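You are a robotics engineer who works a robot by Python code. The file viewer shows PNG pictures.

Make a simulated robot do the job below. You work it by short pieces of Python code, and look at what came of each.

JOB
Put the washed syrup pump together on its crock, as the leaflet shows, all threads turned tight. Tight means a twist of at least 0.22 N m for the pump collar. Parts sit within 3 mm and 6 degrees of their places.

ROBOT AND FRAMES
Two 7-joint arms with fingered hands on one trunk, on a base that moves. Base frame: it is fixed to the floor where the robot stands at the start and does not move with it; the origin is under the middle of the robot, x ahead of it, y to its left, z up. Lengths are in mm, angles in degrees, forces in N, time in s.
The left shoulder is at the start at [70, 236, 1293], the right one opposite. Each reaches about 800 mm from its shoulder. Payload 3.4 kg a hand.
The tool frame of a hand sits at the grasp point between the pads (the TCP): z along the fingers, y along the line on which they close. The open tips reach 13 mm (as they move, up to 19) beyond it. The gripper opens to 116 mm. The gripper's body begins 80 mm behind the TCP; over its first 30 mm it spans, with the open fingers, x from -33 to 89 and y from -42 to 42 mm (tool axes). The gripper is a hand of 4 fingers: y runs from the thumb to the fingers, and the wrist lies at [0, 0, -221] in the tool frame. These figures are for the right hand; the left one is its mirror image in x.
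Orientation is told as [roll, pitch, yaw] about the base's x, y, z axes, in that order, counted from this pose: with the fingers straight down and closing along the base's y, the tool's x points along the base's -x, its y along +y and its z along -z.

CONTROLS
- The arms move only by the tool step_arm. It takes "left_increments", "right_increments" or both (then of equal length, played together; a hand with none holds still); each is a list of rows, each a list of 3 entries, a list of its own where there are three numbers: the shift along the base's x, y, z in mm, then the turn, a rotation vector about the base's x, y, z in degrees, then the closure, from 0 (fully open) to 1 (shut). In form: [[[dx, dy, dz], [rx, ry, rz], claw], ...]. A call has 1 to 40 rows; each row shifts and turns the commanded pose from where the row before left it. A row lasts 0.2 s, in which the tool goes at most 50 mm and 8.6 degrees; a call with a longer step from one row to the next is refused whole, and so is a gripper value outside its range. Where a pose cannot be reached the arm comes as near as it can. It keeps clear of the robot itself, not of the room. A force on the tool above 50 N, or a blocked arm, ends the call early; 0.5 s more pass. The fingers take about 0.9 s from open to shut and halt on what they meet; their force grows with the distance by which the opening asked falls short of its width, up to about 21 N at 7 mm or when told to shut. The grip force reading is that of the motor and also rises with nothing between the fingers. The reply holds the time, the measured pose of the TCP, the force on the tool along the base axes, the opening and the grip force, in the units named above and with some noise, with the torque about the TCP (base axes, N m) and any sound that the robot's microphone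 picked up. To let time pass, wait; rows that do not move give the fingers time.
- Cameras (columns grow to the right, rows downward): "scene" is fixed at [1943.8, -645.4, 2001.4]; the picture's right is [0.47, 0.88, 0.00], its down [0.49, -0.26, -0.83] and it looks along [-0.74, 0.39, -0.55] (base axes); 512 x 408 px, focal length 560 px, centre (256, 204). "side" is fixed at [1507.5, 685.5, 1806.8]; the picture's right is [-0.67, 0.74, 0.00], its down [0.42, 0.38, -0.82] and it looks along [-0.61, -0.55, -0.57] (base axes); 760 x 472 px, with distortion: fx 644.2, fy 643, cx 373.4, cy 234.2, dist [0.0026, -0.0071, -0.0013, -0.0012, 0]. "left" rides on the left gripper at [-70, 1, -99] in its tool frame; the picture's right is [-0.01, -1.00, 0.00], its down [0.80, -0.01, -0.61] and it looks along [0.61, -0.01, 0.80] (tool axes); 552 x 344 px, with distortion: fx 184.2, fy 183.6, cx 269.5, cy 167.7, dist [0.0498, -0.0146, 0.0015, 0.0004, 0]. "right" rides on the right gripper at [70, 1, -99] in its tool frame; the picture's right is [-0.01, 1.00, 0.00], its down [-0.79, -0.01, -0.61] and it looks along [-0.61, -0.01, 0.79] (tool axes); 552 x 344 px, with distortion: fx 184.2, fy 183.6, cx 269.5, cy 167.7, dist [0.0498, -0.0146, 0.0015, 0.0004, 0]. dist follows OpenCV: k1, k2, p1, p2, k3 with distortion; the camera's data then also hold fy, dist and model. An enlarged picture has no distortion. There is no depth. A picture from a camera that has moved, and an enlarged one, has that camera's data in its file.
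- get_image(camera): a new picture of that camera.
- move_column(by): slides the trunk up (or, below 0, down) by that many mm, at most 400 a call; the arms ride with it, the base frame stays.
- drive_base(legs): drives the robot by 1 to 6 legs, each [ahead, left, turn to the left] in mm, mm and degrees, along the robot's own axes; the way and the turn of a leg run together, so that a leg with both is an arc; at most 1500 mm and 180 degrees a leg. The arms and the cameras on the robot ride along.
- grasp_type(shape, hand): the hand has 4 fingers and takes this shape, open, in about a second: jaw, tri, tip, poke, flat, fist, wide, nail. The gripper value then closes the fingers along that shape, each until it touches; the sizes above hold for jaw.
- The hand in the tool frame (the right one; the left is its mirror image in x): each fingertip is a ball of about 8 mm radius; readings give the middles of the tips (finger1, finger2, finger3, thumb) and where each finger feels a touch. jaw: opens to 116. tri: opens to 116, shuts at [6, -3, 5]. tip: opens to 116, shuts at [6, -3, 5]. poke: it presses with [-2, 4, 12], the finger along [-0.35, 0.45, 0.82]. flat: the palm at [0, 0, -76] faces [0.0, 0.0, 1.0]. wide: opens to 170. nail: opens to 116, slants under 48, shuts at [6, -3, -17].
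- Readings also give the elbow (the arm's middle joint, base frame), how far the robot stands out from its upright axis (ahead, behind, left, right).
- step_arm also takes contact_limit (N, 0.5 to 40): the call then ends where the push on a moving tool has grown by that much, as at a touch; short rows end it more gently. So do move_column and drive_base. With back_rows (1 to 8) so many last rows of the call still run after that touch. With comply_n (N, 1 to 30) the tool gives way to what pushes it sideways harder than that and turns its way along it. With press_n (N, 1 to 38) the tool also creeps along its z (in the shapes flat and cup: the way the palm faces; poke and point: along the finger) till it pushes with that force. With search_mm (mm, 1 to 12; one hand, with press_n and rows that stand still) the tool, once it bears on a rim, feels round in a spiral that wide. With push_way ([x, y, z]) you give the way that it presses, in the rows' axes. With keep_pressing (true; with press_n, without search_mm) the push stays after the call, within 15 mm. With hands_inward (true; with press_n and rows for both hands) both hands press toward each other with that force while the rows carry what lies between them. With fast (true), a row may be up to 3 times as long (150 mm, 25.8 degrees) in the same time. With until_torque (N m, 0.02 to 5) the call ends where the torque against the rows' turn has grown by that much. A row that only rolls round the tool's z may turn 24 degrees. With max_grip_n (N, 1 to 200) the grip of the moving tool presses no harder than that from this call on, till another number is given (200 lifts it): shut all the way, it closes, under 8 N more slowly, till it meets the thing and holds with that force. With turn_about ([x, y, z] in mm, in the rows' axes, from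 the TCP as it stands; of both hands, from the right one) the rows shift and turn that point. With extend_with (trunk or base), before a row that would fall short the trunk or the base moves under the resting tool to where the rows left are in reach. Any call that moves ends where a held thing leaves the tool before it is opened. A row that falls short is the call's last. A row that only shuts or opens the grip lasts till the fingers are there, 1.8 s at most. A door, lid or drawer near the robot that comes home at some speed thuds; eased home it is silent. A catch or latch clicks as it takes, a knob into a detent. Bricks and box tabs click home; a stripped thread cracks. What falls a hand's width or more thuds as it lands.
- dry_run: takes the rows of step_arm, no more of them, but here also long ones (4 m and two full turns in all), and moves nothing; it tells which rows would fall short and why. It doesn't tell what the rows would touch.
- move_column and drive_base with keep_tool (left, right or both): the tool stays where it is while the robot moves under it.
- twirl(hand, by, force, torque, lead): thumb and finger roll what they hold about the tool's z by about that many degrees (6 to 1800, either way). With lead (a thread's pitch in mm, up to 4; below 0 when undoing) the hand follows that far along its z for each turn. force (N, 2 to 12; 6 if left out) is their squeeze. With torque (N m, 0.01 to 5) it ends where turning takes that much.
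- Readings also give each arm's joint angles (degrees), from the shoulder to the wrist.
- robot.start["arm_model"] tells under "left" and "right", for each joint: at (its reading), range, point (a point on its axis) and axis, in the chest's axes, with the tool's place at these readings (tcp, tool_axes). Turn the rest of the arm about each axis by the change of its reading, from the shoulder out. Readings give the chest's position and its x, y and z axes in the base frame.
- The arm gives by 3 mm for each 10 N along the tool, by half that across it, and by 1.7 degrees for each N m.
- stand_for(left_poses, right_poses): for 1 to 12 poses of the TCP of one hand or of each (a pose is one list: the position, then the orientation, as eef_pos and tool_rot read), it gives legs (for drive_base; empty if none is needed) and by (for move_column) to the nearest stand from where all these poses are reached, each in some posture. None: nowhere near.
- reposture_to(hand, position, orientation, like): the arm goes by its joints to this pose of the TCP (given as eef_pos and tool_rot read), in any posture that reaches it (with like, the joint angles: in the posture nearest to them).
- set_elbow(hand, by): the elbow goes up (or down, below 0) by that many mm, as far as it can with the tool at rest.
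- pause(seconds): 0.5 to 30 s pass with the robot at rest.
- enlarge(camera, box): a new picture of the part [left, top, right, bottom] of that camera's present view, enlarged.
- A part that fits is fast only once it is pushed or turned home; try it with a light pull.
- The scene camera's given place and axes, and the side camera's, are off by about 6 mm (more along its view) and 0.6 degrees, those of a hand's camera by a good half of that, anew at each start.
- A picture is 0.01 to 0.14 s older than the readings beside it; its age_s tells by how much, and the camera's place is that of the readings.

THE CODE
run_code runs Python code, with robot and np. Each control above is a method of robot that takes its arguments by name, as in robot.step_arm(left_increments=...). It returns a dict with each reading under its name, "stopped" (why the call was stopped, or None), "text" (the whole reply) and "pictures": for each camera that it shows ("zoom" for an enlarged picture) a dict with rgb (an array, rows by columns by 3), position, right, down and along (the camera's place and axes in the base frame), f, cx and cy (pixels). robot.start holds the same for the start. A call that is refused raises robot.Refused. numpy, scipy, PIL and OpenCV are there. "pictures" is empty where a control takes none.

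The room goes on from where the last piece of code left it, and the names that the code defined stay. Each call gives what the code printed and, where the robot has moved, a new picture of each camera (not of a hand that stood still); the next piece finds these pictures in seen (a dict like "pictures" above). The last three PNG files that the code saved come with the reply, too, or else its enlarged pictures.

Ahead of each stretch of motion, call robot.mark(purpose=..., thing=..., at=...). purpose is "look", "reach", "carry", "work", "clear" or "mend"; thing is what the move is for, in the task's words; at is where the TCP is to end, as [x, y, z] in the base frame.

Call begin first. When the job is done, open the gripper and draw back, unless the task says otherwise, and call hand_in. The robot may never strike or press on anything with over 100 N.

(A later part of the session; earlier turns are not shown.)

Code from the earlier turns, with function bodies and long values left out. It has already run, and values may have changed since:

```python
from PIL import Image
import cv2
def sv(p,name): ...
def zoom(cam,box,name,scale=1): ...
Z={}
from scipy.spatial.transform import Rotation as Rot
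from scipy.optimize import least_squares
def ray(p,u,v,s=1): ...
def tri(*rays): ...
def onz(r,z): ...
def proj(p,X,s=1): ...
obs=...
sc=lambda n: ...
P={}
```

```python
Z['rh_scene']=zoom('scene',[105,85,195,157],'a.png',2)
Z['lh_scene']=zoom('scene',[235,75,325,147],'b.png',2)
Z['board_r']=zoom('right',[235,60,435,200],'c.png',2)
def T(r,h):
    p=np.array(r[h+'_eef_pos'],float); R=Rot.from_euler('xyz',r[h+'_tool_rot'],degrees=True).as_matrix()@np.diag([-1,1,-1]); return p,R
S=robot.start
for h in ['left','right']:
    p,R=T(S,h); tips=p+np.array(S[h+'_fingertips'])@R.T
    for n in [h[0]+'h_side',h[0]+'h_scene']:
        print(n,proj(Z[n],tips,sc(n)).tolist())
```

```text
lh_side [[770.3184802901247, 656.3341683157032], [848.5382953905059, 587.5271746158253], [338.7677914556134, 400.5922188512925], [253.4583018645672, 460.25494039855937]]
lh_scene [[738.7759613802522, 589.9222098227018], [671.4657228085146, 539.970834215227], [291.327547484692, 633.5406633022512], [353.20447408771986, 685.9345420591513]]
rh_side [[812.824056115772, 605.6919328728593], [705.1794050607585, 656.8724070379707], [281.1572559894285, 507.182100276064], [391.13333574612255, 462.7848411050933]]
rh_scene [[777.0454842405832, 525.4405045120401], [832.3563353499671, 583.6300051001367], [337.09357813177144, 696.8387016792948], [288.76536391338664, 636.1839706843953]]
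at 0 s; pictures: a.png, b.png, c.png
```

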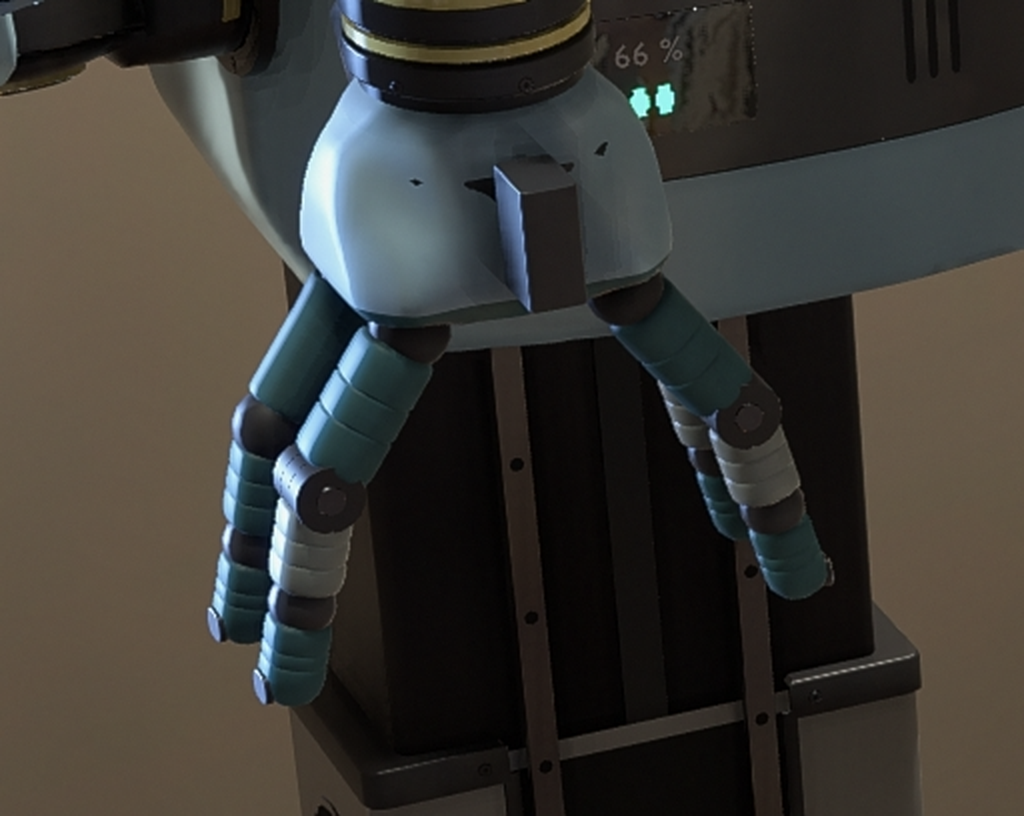

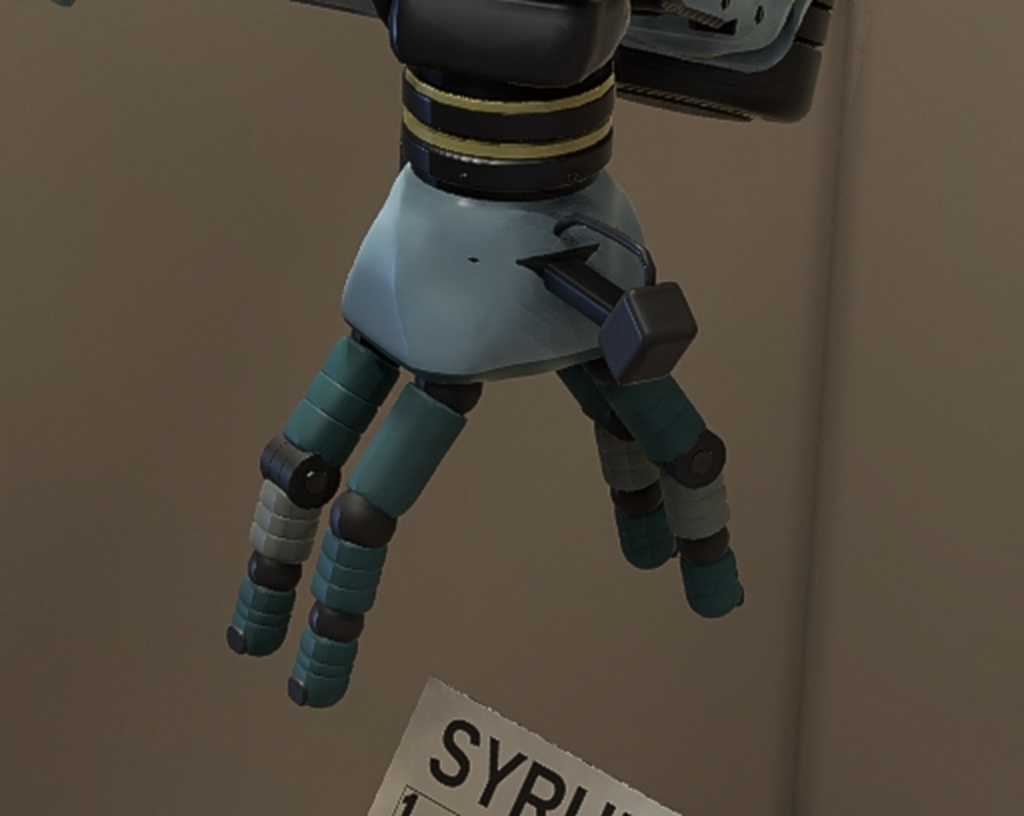

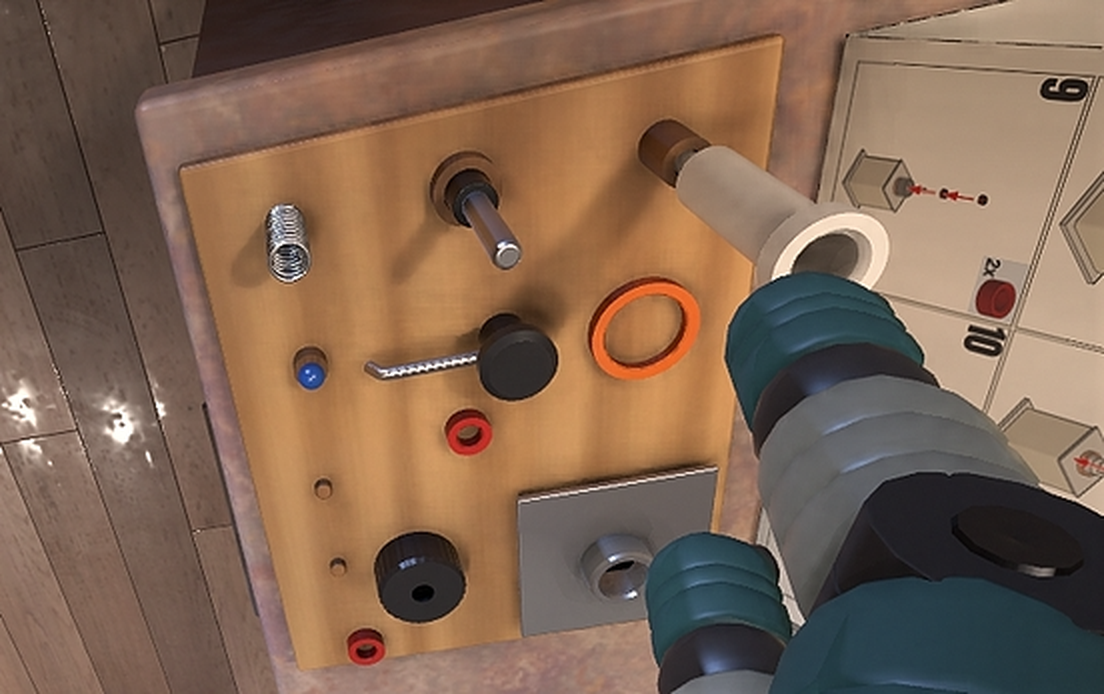

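```python
Z['base_l']=zoom('left',[200,40,420,200],'a.png',2)
Z['base_scene']=zoom('scene',[90,230,310,405],'b.png',2)
Z['leaf_scene']=zoom('scene',[205,125,415,293],'c.png',2)
```

```text
at 0 s; pictures: a.png, b.png, c.png
```

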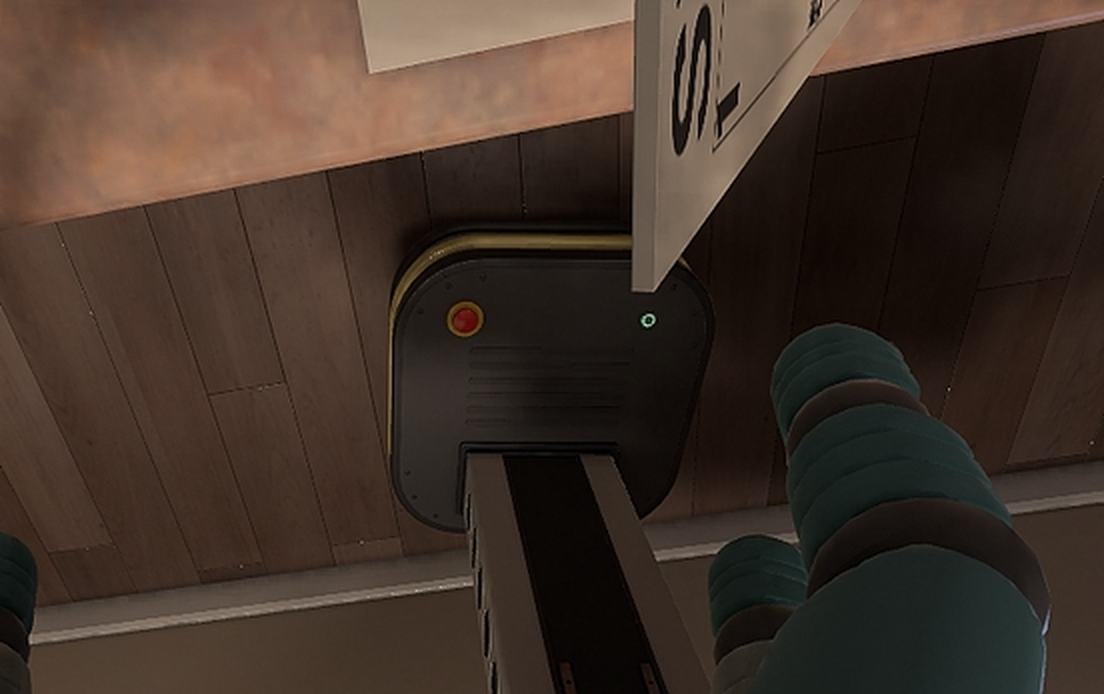

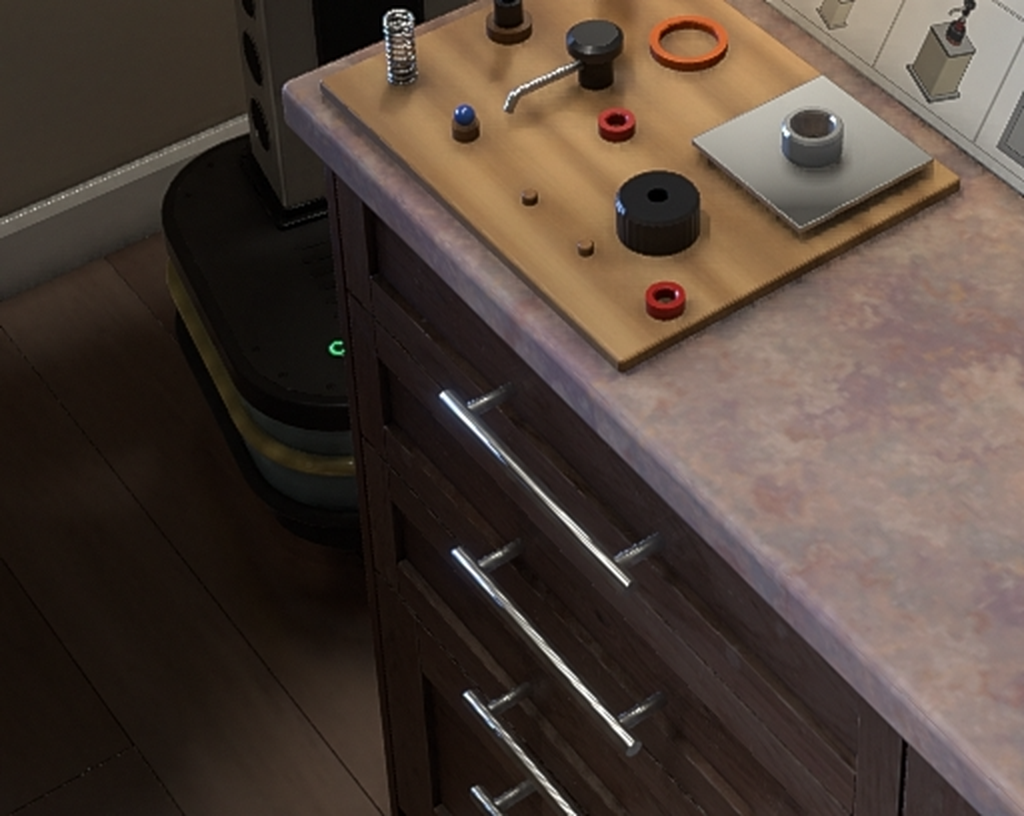

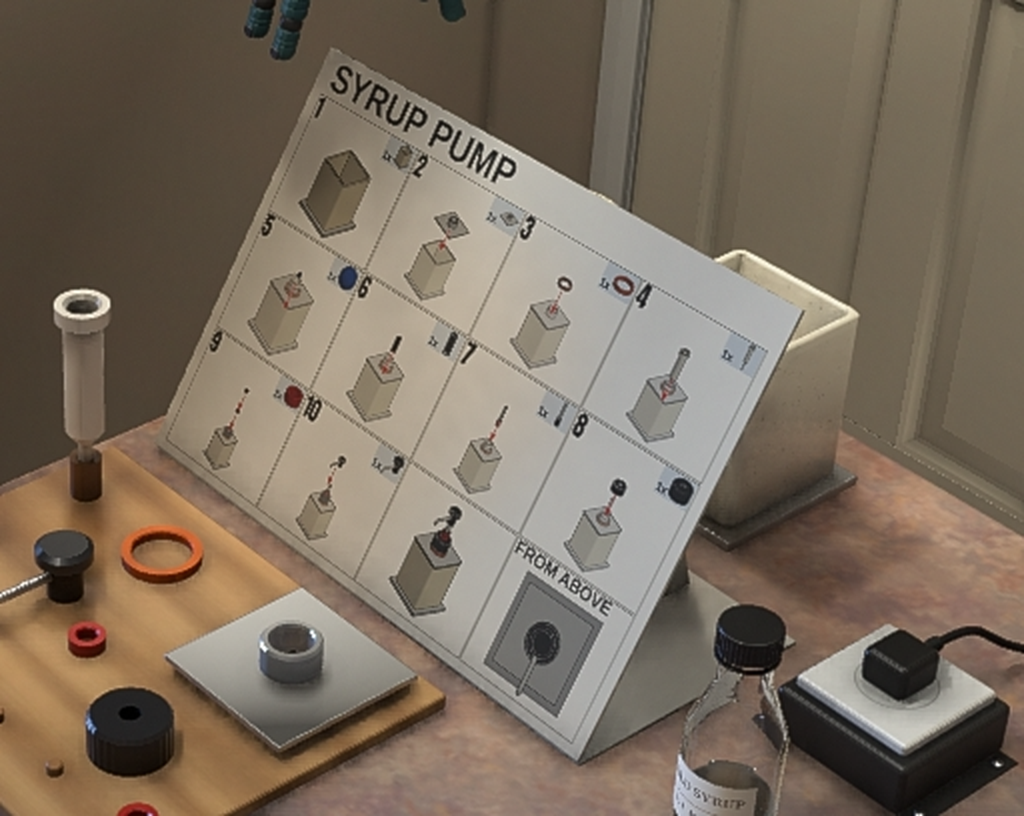

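```python
SC={n:(1.5 if 'side' in n else 2) for n in Z}
CAM={n:('side' if 'side' in n else 'scene' if 'scene' in n else 'right' if n.endswith('_r') else 'left') for n in Z}
OBS=[]  # (picture, point, u, v, sigma in displayed px)
KNOWN={} # name -> (xyz, sigma)
for k,o in obs.items():
    for n,u,v in o: OBS.append((n,k,u,v,4 if k in('spout_tip','foot1','foot2','crockIn1','crockIn2') else 1.5))
for k,u,v in [('pist_top',507,255),('spring_top',290,261),('ball',311,375),('head_top',518,364),('gasket',647,330),('red1',469,434),('collar',422,593),('neck',621,577),('lidA',520,499),('lidB',717,468),('lidD',523,636),('boardA',784,35),('peg1',338,568),('red2',366,649),('peg2',323,490),('boardB',181,170),('leafBL',848,36)]:
    OBS.append(('board_r',k,u,v,1.5 if k not in('neck','leafBL') else 4))
OBS+=[('low_scene','red2',370,585,1.5),('leaf_side','red2',33,347,1),('low_scene','peg2',86,374,1.5),('leaf_side','peg2',120,262,1),('base_scene','boardB',322,84,2),('top_side','boardB',192,283,3),
 ('lh_scene','leafTL',432,679,2),('lh_side','leafTL',308,508,2),('base_l','leafTL',654,291,3),('crock_scene','leafTR',611,242,2),('leaf_side','leafTR',434,364,3),('leaf_scene','leafBL',158,445,2),('leaf_scene','leafBR',577,759,2),('leaf_side','leafBR',223,577,2)]
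tipobs={'rh_side':[(783,605),(676,653),(253,503),(361,459)],'lh_side':[(747,644),(825,579),(318,389),(229,447)],'rh_scene':[(735,513),(793,568),(291,675),(246,613)],'lh_scene':[(712,589),(646,541),(259,628),(323,679)]}
for n,l in tipobs.items():
    h='right' if n[0]=='r' else 'left'
    p,R=T(S,h); tips=p+np.array(S[h+'_fingertips'])@R.T
    for i,(u,v) in enumerate(l):
        KNOWN[h+str(i)]=(tips[i],1.5); OBS.append((n,h+str(i),u,v,4))
CORR={c:np.zeros(6) for c in ['scene','side','right','left']}
def corr(p,c,x=None):
    x=CORR[c] if x is None else x
    A=np.stack([p['right'],p['down'],p['along']],1); U,_,V=np.linalg.svd(A); A=U@V
    B=A@Rot.from_rotvec(x[3:],degrees=True).as_matrix()
    q=dict(p); q['position']=np.array(p['position'])+A@x[:3]; q['right'],q['down'],q['along']=B.T; return q
def C(n): return corr(Z[n],CAM[n])
EXTRA=[]
def BA(verbose=True):
    cams=list(CORR); pts=sorted({o[1] for o in OBS})
    for k in pts:
        if k not in P:
            P[k]=KNOWN[k][0] if k in KNOWN else tri(*[ray(C(o[0]),o[2],o[3],SC[o[0]]) for o in OBS if o[1]==k])[0]
    x0=np.concatenate([CORR[c] for c in cams]+[P[k] for k in pts])
    def f(x):
        cx={c:x[6*i:6*i+6] for i,c in enumerate(cams)}; X={k:x[24+3*i:27+3*i] for i,k in enumerate(pts)}
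        pc={n:corr(Z[n],CAM[n],cx[CAM[n]]) for n in {o[0] for o in OBS}}
        r=[(proj(pc[n],X[k],SC[n])[0]-(u,v))/s for n,k,u,v,s in OBS]
        for c in cams:
            s=1 if c in('scene','side') else .55
            r.append(cx[c]/(s*np.array([4,4,7,.4,.4,.4])))
        for k,(q,s) in KNOWN.items():
            if k in X: r.append((X[k]-q)/s)
        for e in EXTRA: r.append(np.atleast_1d(e(X)))
        return np.concatenate(r)
    s=least_squares(f,x0,loss='soft_l1',f_scale=1.5)
    for i,c in enumerate(cams): CORR[c]=s.x[6*i:6*i+6]
    for i,k in enumerate(pts): P[k]=s.x[24+3*i:27+3*i]
    r=f(s.x)
    if verbose:
        for c in cams: print(c,np.round(CORR[c],2).tolist())
        for i,o in enumerate(OBS):
            if np.hypot(*r[2*i:2*i+2])>2: print('  big',o,r[2*i:2*i+2]*o[4])
        for k in pts: print(k,P[k], P[k]-KNOWN[k][0] if k in KNOWN else '')
EXTRA.append(lambda X:np.array([X['lidA'][2]-X['lidB'][2],X['lidA'][2]-X['lidC'][2],X['lidA'][2]-X['lidD'][2],X['red1'][2]-X['red2'][2],X['boardA'][2]-X['boardB'][2],X['peg1'][2]-X['peg2'][2]])/0.5)
BA()
for uv in [(520,228),(390,330),(714,320),(420,245)]: print('base',uv,onz(ray(C('base_l'),*uv,2),60),onz(ray(C('base_l'),*uv,2),150))
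print('counter',[onz(ray(C('base_l'),*uv,2),900) for uv in [(10,228),(630,112),(1100,22)]],onz(ray(C('leaf_side'),975,410,1.5),900),onz(ray(C('base_scene'),283,88,2),900))
print('knob',[onz(ray(C('leaf_side'),782,280,1.5),z) for z in (1020,1050,1080)])
```

```text
scene [0.78, 0.06, 10.84, 0.01, 0.35, -0.72]
side [0.38, 2.82, -2.57, 0.05, 0.19, 0.18]
right [0.69, 0.45, 7.78, -0.1, -0.31, 0.25]
left [1.38, 1.85, 0.27, -0.03, 0.02, 0.02]
ball [ 684.7 -181.5  938.2] 
boardA [534.8  17.8 920.1] 
boardB [ 586.7 -244.6  920.2] 
collar [ 824.8 -111.1  949.4] 
crockIn1 [ 686.3  422.2 1047.7] 
crockIn2 [ 779.4  440.3 1047.2] 
cyl_top [ 577.9  -23.2 1071.1] 
foot1 [794.  458.1 916.8] 
foot2 [817.4 333.1 915.7] 
gasket [667.  -11.3 929.6] 
head_top [670.4 -82.2 958.9] 
leafBL [536.7  50.1 912.5] 
leafBR [948.8 124.8 915.1] 
leafTL [ 509.9  196.1 1174.9] 
leafTR [ 922.7  271.3 1175.9] 
left0 [ 496.   299.3 1174.6] [-0.2  0.5  0.3]
left1 [ 458.3  299.3 1174.5] [-0.   0.7 -0.3]
left2 [ 457.8  167.8 1174.3] [-0.8  0.2  0.2]
left3 [ 496.6  167.3 1174.6] [-0.1  0.   0.9]
lidA [768.8 -59.6 933.4] 
lidB [748.3  47.6 933.5] 
lidC [855.5  68.6 933.4] 
lidD [876.3 -38.8 933.5] 
neck [812.1   4.3 954. ] 
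peg1 [ 823.1 -159.8  928.2] 
peg2 [ 764.7 -171.3  928.1] 
pist_top [ 594.8 -112.  1011.9] 
red1 [726.  -93.  931.8] 
red2 [ 889.9 -138.3  931.9] 
right0 [ 506.4 -152.9 1265.9] [ 0.1 -0.8 -1. ]
right1 [ 544.2 -151.9 1266.4] [ 0.3 -0.3 -0.1]
right2 [ 544.9 -283.6 1266.9] [ 0.2 -0.4  0.1]
right3 [ 507.6 -283.7 1266.9] [ 0.7 -0.1  0.3]
spout_tip [ 684.2 -150.9  929.6] 
spring_top [ 610.9 -195.4  972.1] 
base (520, 228) [208.1  27.9  60. ] [233.1  42.9 150. ]
base (390, 330) [ 52.2 214.5  60. ] [ 88.7 215.8 150. ]
base (714, 320) [  72.9 -289.9   60. ] [ 107.9 -251.3  150. ]
base (420, 245) [182.7 172.3  60. ] [209.6 176.7 150. ]
counter [array([439.2, 398.9, 900. ]), array([488.3, 127.9, 900. ]), array([521.4, -50.9, 900. ])] [426.4 437.4 900. ] [ 556.3 -263.   900. ]
knob [array([ 529.1,  304.1, 1020. ]), array([ 566.5,  318.8, 1050. ]), array([ 604. ,  333.4, 1080. ])]
at 0 s; pictures: none, as the robot has not moved
```

```python
def width(n,u1,u2,v,X):
    p=C(n); d=(np.array(X)-p['position'])@p['along']; return abs(u2-u1)/SC[n]/p['f']*d
def z_of_front(n,u,v,c,rad):
    # height of the nearest rim point of an upright circle of radius rad round c
    o,d=ray(C(n),u,v,SC[n]); h=np.hypot(*(np.array(c[:2])-o[:2]))-rad; return o[2]+d[2]*h/np.hypot(*d[:2])
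W=lambda *a:round(width(*a),1); F=lambda *a:round(z_of_front(*a),1)
print('gasket OD,ID',W('lid_side',831,1047,0,P['gasket']),W('lid_side',853,1025,0,P['gasket']),W('lid_side',859,1019,0,P['gasket']),'top,bottom',F('lid_side',939,145,P['gasket'],26.3),F('lid_side',939,171,P['gasket'],26.3))
print('red',W('lid_side',484,581,0,P['red1']),W('lid_side',506,560,0,P['red1']),F('lid_side',533,76,P['red1'],12),F('lid_side',533,106,P['red1'],12))
print('collar',W('lid_side',79,301,0,P['collar']),W('lid_side',159,216,0,P['collar']),F('lid_side',190,224,P['collar'],25.3),F('lid_side',193,308,P['collar'],25.3))
print('neck',W('lid_side',492,665,0,P['neck']),W('lid_side',513,643,0,P['neck']),W('lid_side',520,636,0,P['neck']),F('lid_side',579,387,P['neck'],19),F('lid_side',579,448,P['neck'],19))
c=P['cyl_top'];print('cyl',W('top_side',786,939,0,c),W('top_side',809,915,0,c),W('top_side',820,905,0,c),W('top_side',805,913,0,c),W('top_side',826,866,0,c),F('top_side',862,135,c,17),F('top_side',860,171,c,17),F('top_side',848,455,c,12),F('top_side',843,520,c,10),F('top_side',841,615,c,10))
c=P['pist_top'];print('pist',W('top_side',512,560,0,c),W('top_side',496,574,0,c),F('top_side',535,421,c,9),F('top_side',535,492,c,15),F('top_side',535,518,c,15))
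c=P['spring_top'];print('spring',W('top_side',220,293,0,c),F('top_side',258,405,c,9))
c=P['ball'];print('ball',W('top_side',72,126,0,c),W('top_side',65,136,0,c),F('top_side',100,524,c,8.5),F('top_side',101,551,c,8.5))
c=P['head_top'];print('head',W('top_side',345,500,0,c),W('top_side',375,472,0,c),F('top_side',422,595,c,18),F('top_side',422,620,c,18),F('top_side',423,694,c,11.5))
for a,b in ['AB','BC','CD','DA']: d=P['lid'+b]-P['lid'+a]; print(a,b,np.linalg.norm(d),np.degrees(np.arctan2(d[1],d[0])))
zt=1047.5
cr=[onz(ray(C('crock_side'),*uv,1.5),zt) for uv in [(467,121),(717,211),(637,378),(371,275)]]
print(cr,np.mean(cr,0)); 
for i in range(4): d=cr[(i+1)%4]-cr[i]; print(np.linalg.norm(d),np.degrees(np.arctan2(d[1],d[0])))
# rectify leaflet
def rect(n,O,ex,ey,w,h,res):
    g=np.stack(np.meshgrid(np.arange(0,w,1/res),np.arange(0,h,1/res)),-1)
    X=O+g[...,:1]*ex+g[...,1:]*ey; uv=proj(C(n),X.reshape(-1,3)).reshape(g.shape).astype(np.float32)
    return cv2.remap(Z[n]['rgb'],uv[...,0],uv[...,1],cv2.INTER_CUBIC)
def snap(n,cam,box,name=None,scale=None):
    scale=scale or (1.5 if cam=='side' else 2)
    r=robot.enlarge(camera=cam,box=[int(round(b)) for b in box]); Z[n]=r['pictures']['zoom']; SC[n]=scale; CAM[n]=cam
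    if name:
        im=Image.fromarray(Z[n]['rgb']); im.resize((int(im.width*scale),int(im.height*scale)),Image.LANCZOS).save(name)
    return Z[n]
snap('fin_scene','scene',[266,212,351,280])
ex=P['leafTR']-P['leafTL']; ex/=np.linalg.norm(ex); ey=P['leafBL']-P['leafTL']; print(np.linalg.norm(ey)); ey/=np.linalg.norm(ey)
Image.fromarray(rect('fin_scene',P['leafTL']+205*ex+195*ey,ex,ey,215,110,6)).save('a.png')
```

```text
gasket OD,ID 53.1 42.3 39.3 top,bottom 929.9 921.7
red 24.0 13.3 931.5 922.1
collar 52.5 13.5 947.4 921.7
neck 39.1 29.4 26.2 951.4 933.1
cyl 36.6 25.3 20.3 25.8 9.6 1070.2 1060.0 973.2 951.8 922.1
pist 12.1 19.6 948.4 930.3 922.0
spring 19.1 922.7
ball 13.8 18.2 930.6 922.0
head 38.1 23.9 957.1 949.4 921.4
A B 109.06675316812334 100.81934391145876
B C 109.20942601244585 11.087432940588066
C D 109.3957887137183 -79.0342515815915
D A 109.48782646914016 -169.08521583968508
[array([ 703.1,  328. , 1047.5]), array([ 684.9,  422.6, 1047.5]), array([ 779.7,  440.5, 1047.5]), array([ 798.3,  344.9, 1047.5])] [ 741.5  384.  1047.5]
96.3110871604175 100.92307893885837
96.47263030440728 10.69384756917448
97.38412220037505 -78.97166979280674
96.66176010994755 -169.94167494363094
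301.4614247463851
at 0 s; pictures: a.png
```

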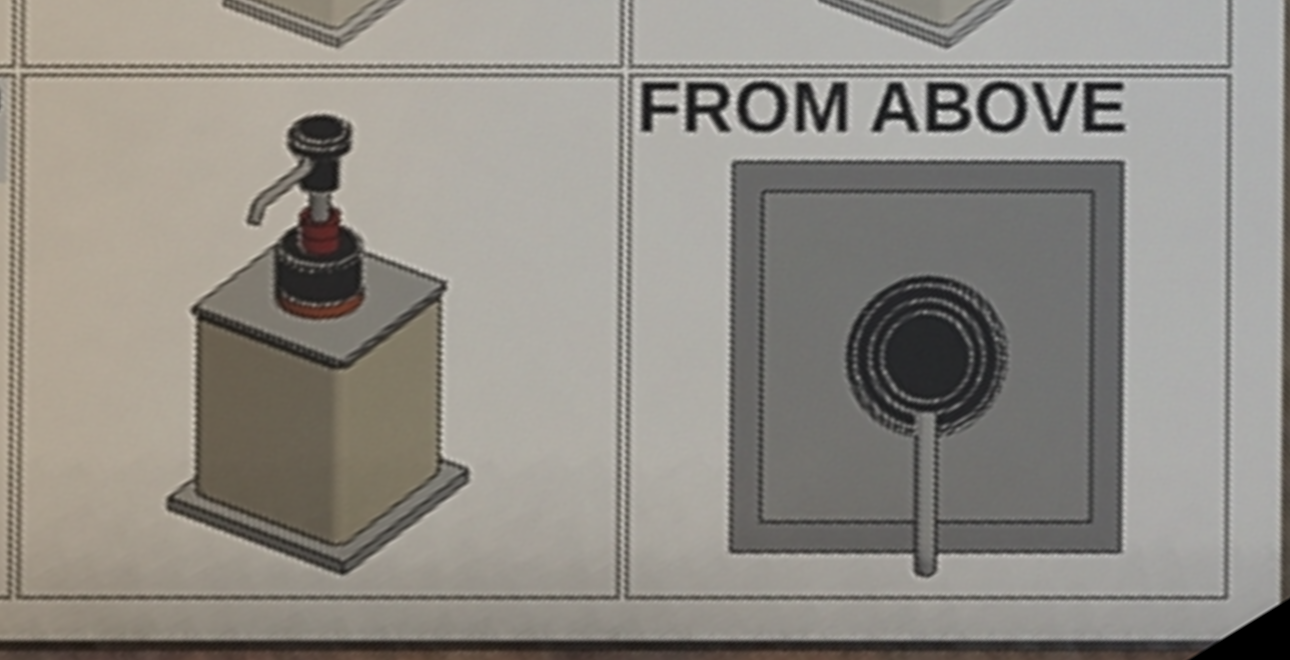

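```python
AM=S['arm_model']
def fk(q,h='right'):
    m=AM[h]; R=np.eye(3); t=np.zeros(3); pts=[]
    for i in range(7):
        a=np.array(m['axis'][i]); a=a/np.linalg.norm(a); p=np.array(m['point'][i]); pts.append(R@p+t)
        Ri=Rot.from_rotvec(a*np.radians(q[i]-m['at'][i])).as_matrix()
        t=t+R@(p-Ri@p); R=R@Ri
    return R@np.array(m['tcp'])+t, R@np.array(m['tool_axes']).T, pts
def Rtool(yaw,roll=0,pitch=0): return Rot.from_euler('xyz',[roll,pitch,yaw],degrees=True).as_matrix()@np.diag([-1,1,-1])
def ik(pos,R,base,q0,h='right'):
    bx,by,hd,cz=base; Rb=Rot.from_euler('z',hd,degrees=True).as_matrix(); c=np.array([bx,by,cz])+Rb@[4.7,0,0]
    p=Rb.T@(np.array(pos)-c); Rt=Rb.T@R; rg=np.array(AM[h]['range']); q0=np.clip(q0,rg[:,0]+2.1,rg[:,1]-2.1)
    def f(q):
        a,B,_=fk(q,h); return np.concatenate([a-p,Rot.from_matrix(B@Rt.T).as_rotvec()*300,(q-q0)*0.01])
    s=least_squares(f,q0,bounds=(rg[:,0]+2,rg[:,1]-2)); return s.x,np.linalg.norm(s.fun[:6]),c+Rb@fk(s.x,h)[2][3]
TH=10.9; U=np.array([np.cos(np.radians(TH)),np.sin(np.radians(TH)),0]); V=np.array([-U[1],U[0],0])
CR=np.array([741.5,384.0,0])
tg={'lid':[812,4,949],'over':[780,230,1250],'crock':[741,384,1068],'crockhi':[741,384,1245],'overhi':[660,215,1350],'gasket':[667,-11,935],'cyl':[578,-23,1070],'cylup':[578,-23,1130],'ball':[685,-181,943],'spring':[611,-195,968],'collar':[825,-111,941],'red2':[890,-138,935]}
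for phi,bu,bv,cz in [(30,198,80,1350),(40,195,70,1350),(45,192,45,1350),(45,192,45,1400),(60,198,0,1350)]:
    b=bu*U+bv*V; base=(b[0],b[1],TH+phi,cz); print(phi,np.array(base))
    q=np.array(S['right_joint angles'])
    for k,t in tg.items():
        q,e,el=ik(t,Rtool(TH),base,q); print('  ',k,q,round(e,1),el)
p=corr(S['pictures']['left'],'left')
print([onz(ray(p,*uv),0) for uv in [(190,179),(470,141),(100,200),(60,120)]])
```

```text
30 [ 179.3  116.    40.9 1350. ]
   lid [  70.7   80.1 -100.6   86.    88.5  -60.5  -53.4] 0.0 [ 612.8 -171.1 1320.7]
   over [ 104.9   50.8  -90.4   80.    97.5 -102.8  -30. ] 0.0 [ 656.7  -39.7 1400.7]
   crock [ 86.   21.5 -95.5  55.4  90.9 -82.3 -26. ] 0.0 [ 635.2  100.9 1329.6]
   crockhi [ 102.2   19.   -90.1   50.4   96.6 -100.5  -28.1] 0.0 [ 625.8  107.9 1407.8]
   overhi [ 118.7   52.8  -86.4   98.6  112.6 -113.    -9. ] 0.0 [ 642.5  -60.8 1442.7]
   gasket [  83.9   97.3 -123.8  119.7   68.4  -55.9  -31.1] 0.0 [ 557.3 -232.1 1335.4]
   cyl [ 74.9 118.7 -95.  142.   83.7 -74.8 -36.6] 35.9 [ 475.4 -275.7 1375.1]
   cylup [ 80.5 120.9 -82.9 142.   96.6 -87.8 -38.9] 42.7 [ 464.6 -279.3 1372.5]
   ball [  74.1  117.3 -116.8  107.7   84.1  -49.1  -69.2] 0.0 [ 476.6 -276.  1365.6]
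   spring [  68.7  132.8 -115.9  122.7   78.9  -47.5  -69.3] 0.0 [ 409.  -286.2 1398.8]
   collar [  74.1   88.5 -109.8   77.8   98.1  -55.4  -73.2] 0.0 [ 588.6 -202.8 1331.7]
   red2 [  67.2   74.  -105.9   46.9  113.2  -58.9  -92.7] 0.0 [ 623.3 -149.7 1303.7]
40 [ 178.2  105.6   50.9 1350. ]
   lid [  75.9   94.9 -110.1   91.6   90.4  -56.   -53.7] 0.0 [ 619.9 -161.3 1339.8]
   over [ 110.1   67.3  -94.6   89.8   97.9 -104.1  -26.9] 0.0 [ 671.9  -44.2 1393.7]
   crock [ 88.4  39.7 -99.1  70.5  92.3 -80.2 -19.3] 0.0 [ 668.8   92.2 1340. ]
   crockhi [ 104.9   37.8  -93.4   66.5   98.6 -100.   -20.9] 0.0 [ 661.3   95.4 1409.2]
   overhi [ 134.1   66.2 -101.2  106.1  116.1 -113.    -6.5] 0.0 [ 655.5  -60.6 1441.2]
   gasket [  96.4  118.5 -134.6  123.3   63.5  -60.4  -36.9] 0.0 [ 531.1 -231.4 1317.4]
   cyl [  83.1  137.9 -104.1  142.    83.3  -76.9  -46.2] 48.0 [ 448.5 -259.9 1364.7]
   cylup [ 88.8 139.9 -89.5 142.   96.  -92.  -47.8] 55.1 [ 439.7 -261.5 1353.9]
   ball [  93.9  139.9 -125.   108.    75.6  -60.5  -77.2] 0.0 [ 435.2 -260.4 1320.1]
   spring [  67.2  145.  -122.   121.7   82.6  -42.1  -75.6] 0.0 [ 417.3 -255.1 1417.1]
   collar [  78.4  102.9 -117.6   81.5   99.9  -52.3  -75.5] 0.0 [ 593.4 -189.9 1344.3]
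   red2 [  72.2   87.6 -120.2   53.   122.9  -53.3  -95.7] 0.0 [ 636.3 -137.  1325.5]
45 [ 180.    80.5   55.9 1350. ]
   lid [  78.2  100.2 -113.3   94.1   89.6  -55.3  -51.4] 0.0 [ 628.5 -167.1 1343.6]
   over [ 111.7   71.8  -95.7   91.4   97.3 -105.   -24.8] 0.0 [ 682.2  -46.8 1389.5]
   crock [  89.    44.  -100.    71.4   92.8  -79.8  -17.8] 0.0 [ 676.9   90.6 1342. ]
   crockhi [ 105.7   42.   -94.5   67.5   98.6 -100.2  -19.3] 0.0 [ 669.6   93.3 1408.7]
   overhi [ 140.8   68.8 -108.   107.   116.6 -113.    -4.3] 0.0 [ 666.1  -60.5 1441. ]
   gasket [  98.4  125.3 -135.8  125.1   61.1  -62.6  -36. ] 0.0 [ 532.8 -238.6 1308.6]
   cyl [  86.2  142.3 -106.5  142.    82.6  -78.9  -45.4] 55.6 [ 459.6 -264.9 1354.5]
   cylup [ 92.9 143.9 -91.4 142.   95.2 -95.2 -46.5] 63.1 [ 453.8 -265.5 1338.7]
   ball [  91.   145.  -125.   110.4   75.6  -58.4  -75.2] 0.0 [ 443.2 -266.3 1329.4]
   spring [  58.3  145.  -124.2  123.8   84.9  -32.6  -72. ] 0.0 [ 456.  -247.8 1446.6]
   collar [  71.7  107.6 -114.7   84.6  101.9  -49.1  -73.7] 0.0 [ 604.8 -192.7 1356.8]
   red2 [  71.6   94.1 -120.7   58.   122.5  -51.2  -93.2] 0.0 [ 642.8 -147.1 1334.7]
45 [ 180.    80.5   55.9 1400. ]
   lid [  69.3   92.3 -114.7   87.    94.2  -45.   -52.2] 0.0 [ 647.9 -139.2 1383.7]
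   over [105.   74.2 -95.8  94.7  94.9 -98.5 -24.4] 0.0 [ 682.3  -54.8 1424.1]
   crock [ 82.9  42.  -99.7  68.   90.5 -74.8 -18.7] 0.0 [ 672.8   97.6 1368.6]
   crockhi [100.   44.1 -94.1  71.1  95.9 -95.1 -18. ] 0.0 [ 675.5   87.8 1436.3]
   overhi [ 114.4   74.4  -85.1  113.7  108.6 -113.    -1.6] 0.0 [ 678.   -61.5 1444.4]
   gasket [  81.5  107.3 -135.6  117.1   61.1  -42.7  -23.4] 0.0 [ 600.3 -196.7 1388.9]
   cyl [  56.   131.  -104.   142.    75.4  -49.2  -32.8] 38.6 [ 525.3 -231.7 1482.7]
   cylup [ 61.8 140.  -92.4 142.   93.8 -63.1 -45.8] 57.9 [ 484.3 -244.6 1488.7]
   ball [  74.9  126.  -133.8  103.1   86.   -33.7  -69.4] 0.0 [ 527.9 -243.8 1418.1]
   spring [  67.4  138.6 -133.9  117.    76.3  -30.3  -66. ] 0.0 [ 474.1 -256.5 1454.8]
   collar [  84.1  100.4 -134.7   76.8  106.8  -41.8  -76.5] 0.0 [ 623.6 -172.1 1383.1]
   red2 [  61.9   82.1 -129.8   46.5  147.   -44.5 -104.7] 0.0 [ 661.7 -107.3 1356.1]
60 [ 194.4   37.4   70.9 1350. ]
   lid [  86.1  121.9 -121.4  100.7   85.   -55.8  -50.2] 0.0 [ 631.7 -170.9 1343.2]
   over [ 113.8   91.4  -92.1  100.5   93.6 -111.6  -20.1] 0.0 [ 706.6  -43.3 1358.2]
   crock [  89.4   64.4 -100.1   83.    91.1  -79.5  -11.5] 0.0 [ 709.3   85.7 1344. ]
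   crockhi [ 106.9   62.3  -93.    79.5   95.6 -103.4  -12.4] 0.0 [ 704.9   90.2 1393.5]
   overhi [ 168.    76.  -135.5  111.7  116.8 -113.     4.3] 36.3 [ 699.3  -22.9 1429.8]
   gasket [  91.7  145.  -133.8  129.3   58.5  -59.5  -36.3] 0.0 [ 535.9 -229.8 1323.4]
   cyl [   3.9  145.   -91.8  142.   162.   -11.  -103.4] 71.9 [ 606.1  -47.1 1557.2]
   cylup [ 84.2 145.  -90.  142.   97.  -93.5 -33.2] 100.3 [ 543.6 -227.4 1370.6]
   ball [  62.3  145.  -133.   112.1   96.1  -28.1  -76. ] 0.0 [ 540.8 -216.4 1430.7]
   spring [  44.   145.  -138.6  124.   105.3   -9.1  -84. ] 0.0 [ 550.  -184.6 1488. ]
   collar [  56.5  120.2 -118.7   89.9  118.8  -35.2  -80.2] 0.0 [ 641.8 -153.4 1402.4]
   red2 [  70.8  111.6 -129.3   65.6  130.   -44.7  -95.9] 0.0 [ 662.2 -136.1 1359. ]
[array([-568.5,  943.7,    0. ]), array([ -159.8, -1300.2,     0. ]), array([-842.2, 1870. ,    0. ]), array([ -17.4, 1705.2,    0. ])]
at 0 s; pictures: none, as the robot has not moved
```

```python
q=np.array(S['right_joint angles'],float)
for e in [2,10,20,30,40,120,130,135,140,144]:
    q[3]=e; _,_,pts=fk(q); print(e,round(np.linalg.norm(pts[5]-pts[1])),end='; ')
print()
for phi,bu,bv,cz in [(20,195,130,1350),(20,185,130,1380),(25,180,110,1380),(25,180,120,1340),(15,205,145,1380)]:
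    b=bu*U+bv*V; base=(b[0],b[1],TH+phi,cz); print(phi,np.array(base))
    q=np.array(S['right_joint angles'])
    for k,t in tg.items():
        q,e,el=ik(t,Rtool(TH),base,q)
        if k in('crock','crockhi','overhi','cyl','cylup','red2','spring'): print('  ',k,q,round(e,1),el)
print(robot.stand_for(right_poses=[list(t)+[0,0,TH] for k,t in tg.items() if k not in('overhi',)]))
```

```text
2 578; 10 580; 20 578; 30 572; 40 562; 120 339; 130 297; 135 275; 140 253; 144 235; 
20 [ 166.9  164.5   30.9 1350. ]
   crock [ 84.3  10.6 -92.2  46.   88.3 -83.9 -34.4] 0.0 [ 594.3  118.8 1322.6]
   crockhi [ 100.9    7.4  -86.8   39.6   93.5 -101.4  -37.2] 0.0 [ 583.7  130.3 1404.7]
   overhi [ 115.2   45.7  -83.5   93.1  110.4 -113.   -17.5] 0.0 [ 601.9  -55.6 1443.7]
   cyl [ 82.3 112.8 -98.3 142.   80.2 -78.6 -40.1] 5.1 [ 415.4 -268.7 1356.5]
   cylup [ 86.2 113.9 -86.8 142.   92.  -89.4 -41.9] 11.0 [ 411.  -269.8 1357.1]
   spring [  71.1  119.7 -110.6  114.    83.   -52.6  -75.1] 0.0 [ 383.5 -273.5 1376.6]
   red2 [  64.    47.9  -93.8   11.4  109.7  -67.8 -109.6] 8.9 [ 600.5  -65.3 1259.5]
20 [ 157.1  162.6   30.9 1380. ]
   crock [ 80.8   6.3 -91.5  36.6  86.6 -81.4 -39.4] 0.0 [ 572.8  134.2 1336.6]
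   crockhi [ 97.6   6.6 -86.6  37.2  91.3 -98.8 -39.1] 0.0 [ 574.1  133.3 1419.3]
   overhi [ 107.1   46.7  -78.4   94.9  104.9 -112.7  -17.6] 0.0 [ 600.3  -57.1 1447.6]
   cyl [ 74.2 109.2 -97.7 139.4  75.9 -71.7 -37.9] 0.0 [ 423.5 -265.2 1393.4]
   cylup [ 79.3 112.9 -88.2 142.   86.5 -82.  -40.6] 1.8 [ 406.8 -269.9 1395.6]
   spring [  62.9  112.2 -109.6  108.8   85.   -44.7  -73.2] 0.0 [ 410.4 -268.  1407.1]
   red2 [  60.4   46.6  -89.9   11.4  107.6  -63.7 -108.9] 24.7 [ 586.9  -64.2 1277.6]
25 [ 156.   142.1   35.9 1380. ]
   crock [ 81.4  12.7 -92.7  41.6  87.9 -80.8 -35.7] 0.0 [ 589.2  124.3 1338.8]
   crockhi [ 98.   13.  -88.   42.1  92.5 -98.5 -35.5] 0.0 [ 590.   123.3 1420.2]
   overhi [ 108.7   51.1  -80.    97.   105.8 -112.6  -14.9] 0.0 [ 613.3  -59.6 1447.6]
   cyl [ 74.6 114.6 -99.6 142.   75.  -70.7 -35.6] 0.2 [ 434.5 -269.5 1398.7]
   cylup [ 77.9 117.  -87.8 142.   87.9 -81.1 -39.9] 12.2 [ 424.  -272.4 1401.7]
   spring [  63.9  117.7 -113.4  111.7   83.7  -42.5  -70.9] 0.0 [ 421.2 -271.7 1415.3]
   red2 [  57.9   50.7  -91.4   11.4  112.8  -64.  -109. ] 14.5 [ 599.1  -67.8 1276.2]
25 [ 154.1  151.9   35.9 1340. ]
   crock [ 85.7  17.3 -92.9  48.8  89.8 -84.3 -33.3] 0.0 [ 599.2  115.8 1319.6]
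   crockhi [ 102.3   13.1  -88.2   40.5   94.5 -102.2  -36.9] 0.0 [ 585.4  130.4 1400.1]
   overhi [ 121.1   50.1  -89.6   92.3  112.3 -113.   -18.2] 0.0 [ 598.7  -54.5 1442.8]
   cyl [  87.6  119.3 -100.4  142.    81.6  -81.9  -41.8] 7.4 [ 409.1 -266.6 1339.3]
   cylup [ 91.1 119.8 -88.2 142.   93.1 -92.8 -42.7] 11.2 [ 407.6 -267.  1338.7]
   spring [  79.1  127.7 -114.3  114.8   81.7  -57.6  -76.9] 0.0 [ 367.5 -272.1 1355.8]
   red2 [  63.8   53.   -99.5   11.4  117.4  -68.4 -110.3] 6.3 [ 602.5  -63.7 1253.9]
15 [ 173.9  181.1   25.9 1380. ]
   crock [ 80.7   3.1 -91.6  39.5  85.7 -81.6 -38.2] 0.0 [ 578.2  130.4 1335.7]
   crockhi [ 97.4   3.3 -85.7  40.   91.3 -98.9 -37.9] 0.0 [ 579.6  129.8 1418.8]
   overhi [ 106.3   42.7  -76.9   95.7  105.5 -112.4  -17.5] 0.0 [ 600.8  -57.6 1448.7]
   cyl [ 73.8 105.4 -96.8 139.6  75.4 -72.5 -38.8] 0.0 [ 419.  -264.  1389.4]
   cylup [ 79.  108.7 -87.6 142.   86.3 -82.6 -41.5] 2.9 [ 404.3 -267.8 1392.8]
   spring [  61.4  108.7 -106.5  108.7   84.1  -46.   -74.1] 0.0 [ 405.1 -267.  1402.4]
   red2 [  62.2   42.5  -90.7   11.4  105.5  -63.9 -109.2] 24.1 [ 588.   -62.5 1277.6]
{'stopped': None, 'text': 'legs: [[150.0, 0.0, 0.0], [0.0, 0.0, 90.0]]\nby: -100.0', 'legs': [[150.0, 0.0, 0.0], [0.0, 0.0, 90.0]], 'by': -100.0, 'pictures': {}}
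at 0 s; pictures: scene, side
```

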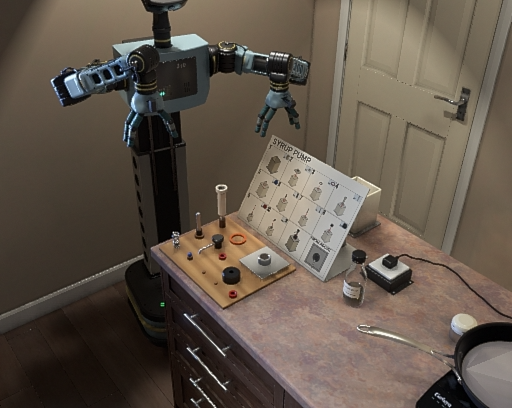

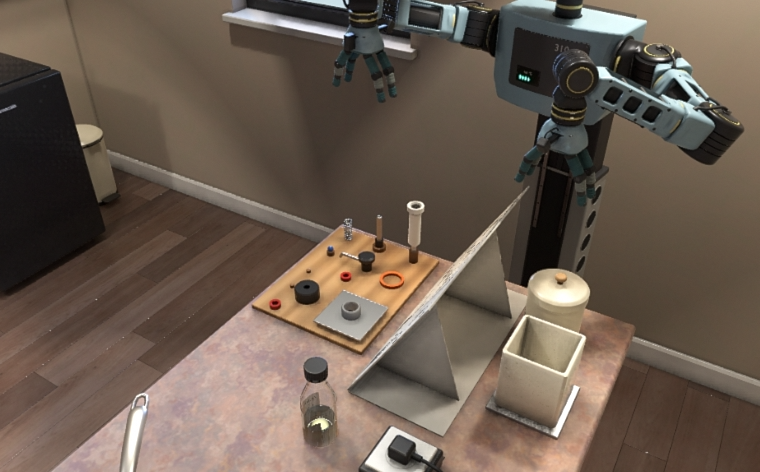

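```python
from scipy.interpolate import CubicSpline, PchipInterpolator
from scipy.spatial.transform import Slerp
st=S
def show(r,extra=()):
    keys=['time','right_eef_pos','right_tool_rot','right_contact_force','right_moment','right_finger_gap','right_grasp_force','right_fingertips']+list(extra)
    print('stopped:',r.get('stopped'))
    known=set(S.keys())
    for l in r['text'].split('\n'):
        k=l.split(':')[0]
        if k in keys or (k not in known and not l.startswith('left')): print('  ',l)
def do(r,quiet=False,extra=()):
    global st
    st=r
    if not quiet or r.get('stopped'): show(r,extra)
    return r
robot.mark(purpose='reach',thing='lid',at=[697,323,1322])
do(robot.move_column(by=50),extra=['left_eef_pos','chest position'])
do(robot.drive_base(legs=[[200,138,36]]),extra=['left_eef_pos','chest position','robot x, y, heading','right_joint angles','chest axes'])
```

```text
stopped: None
   time: 1.2
   left_eef_pos: [478.6, 232.7, 1229.0]
   right_eef_pos: [524.9, -217.9, 1321.3]
   right_tool_rot: [0.0, 0.1, 0.0]
   right_contact_force: [0.6, 0.5, -0.3]
   right_moment: [-0.02, -0.01, 0.03]
   right_finger_gap: 115.8
   right_grasp_force: 0.1
   right_fingertips: [[19.3, 65.4, 4.8], [-18.3, 65.9, 5.1], [-19.1, -65.7, 4.8], [18.7, -66.1, 5.0]]
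   chest position: [4.0, 1.2, 1341.4]
stopped: None
   time: 3.8
   left_eef_pos: [401.5, 656.0, 1228.5]
   right_eef_pos: [702.4, 318.8, 1320.4]
   right_tool_rot: [-0.1, 0.2, 35.4]
   right_contact_force: [0.3, -0.5, -0.8]
   right_moment: [-0.02, 0.01, 0.0]
   right_finger_gap: 115.8
   right_grasp_force: 0.1
   right_fingertips: [[19.3, 65.4, 4.8], [-18.3, 65.9, 5.1], [-19.1, -65.7, 4.8], [18.7, -66.1, 5.0]]
   right_joint angles: [105.6, 36.0, -76.3, 73.8, 96.5, -115.3, -49.2]
   robot x, y, heading: [150.3, 189.1, 35.5]
   chest position: [150.6, 194.1, 1341.4]
   chest axes: [[0.8149, 0.5796, -0.0043], [-0.5796, 0.8149, -0.0013], [0.0028, 0.0036, 1.0]]
at 4 s; pictures: scene, right, left, side
```

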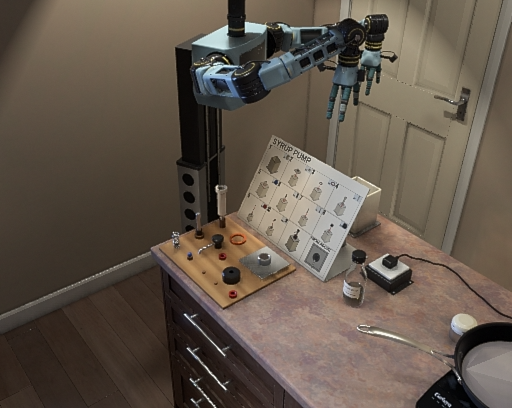

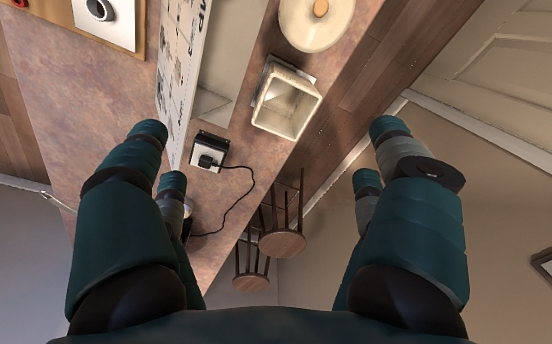

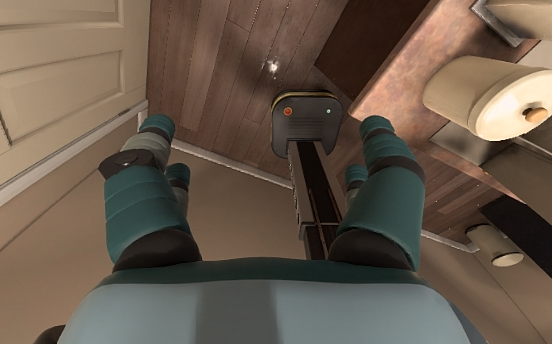

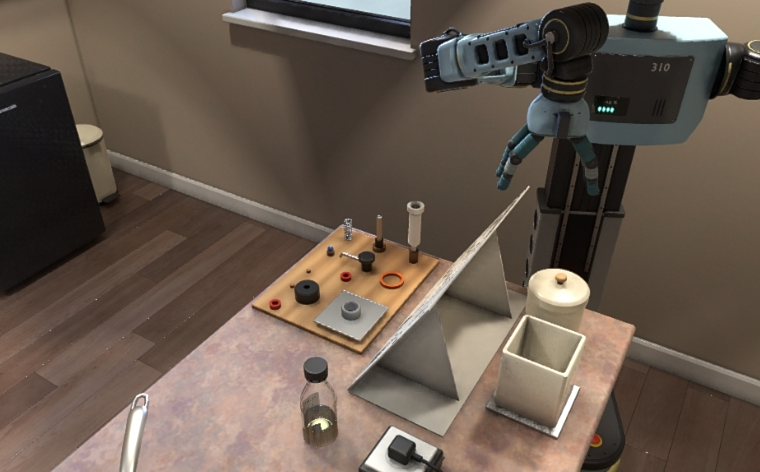

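```python
ST={}
snap('crock_r','right',[225,48,365,148],'a.png'); 
snap('h2_side','side',[488,120,618,205],'b.png'); snap('h2_scene','scene',[300,65,385,133],'c.png'); ST['h2']=st
p,R=T(st,'right'); tips=p+np.array(st['right_fingertips'])@R.T
for n in ['h2_side','h2_scene']: print(proj(C(n),tips,SC[n]))
print(proj(C('crock_r'),cr,2), proj(C('crock_r'),[P['foot1'],P['foot2']],2))
```

```text
[[866.4 478.6]
 [903.  585. ]
 [156.5 543.7]
 [143.3 441.6]]
[[523.8 430.4]
 [665.5 459.3]
 [496.1 652.9]
 [346.3 622.1]]
[[412.9 190.4]
 [730.3 343.5]
 [561.6 628.4]
 [274.2 512.5]] [[536.9 522.4]
 [244.3 394.9]]
at 4 s; pictures: a.png, b.png, c.png
```

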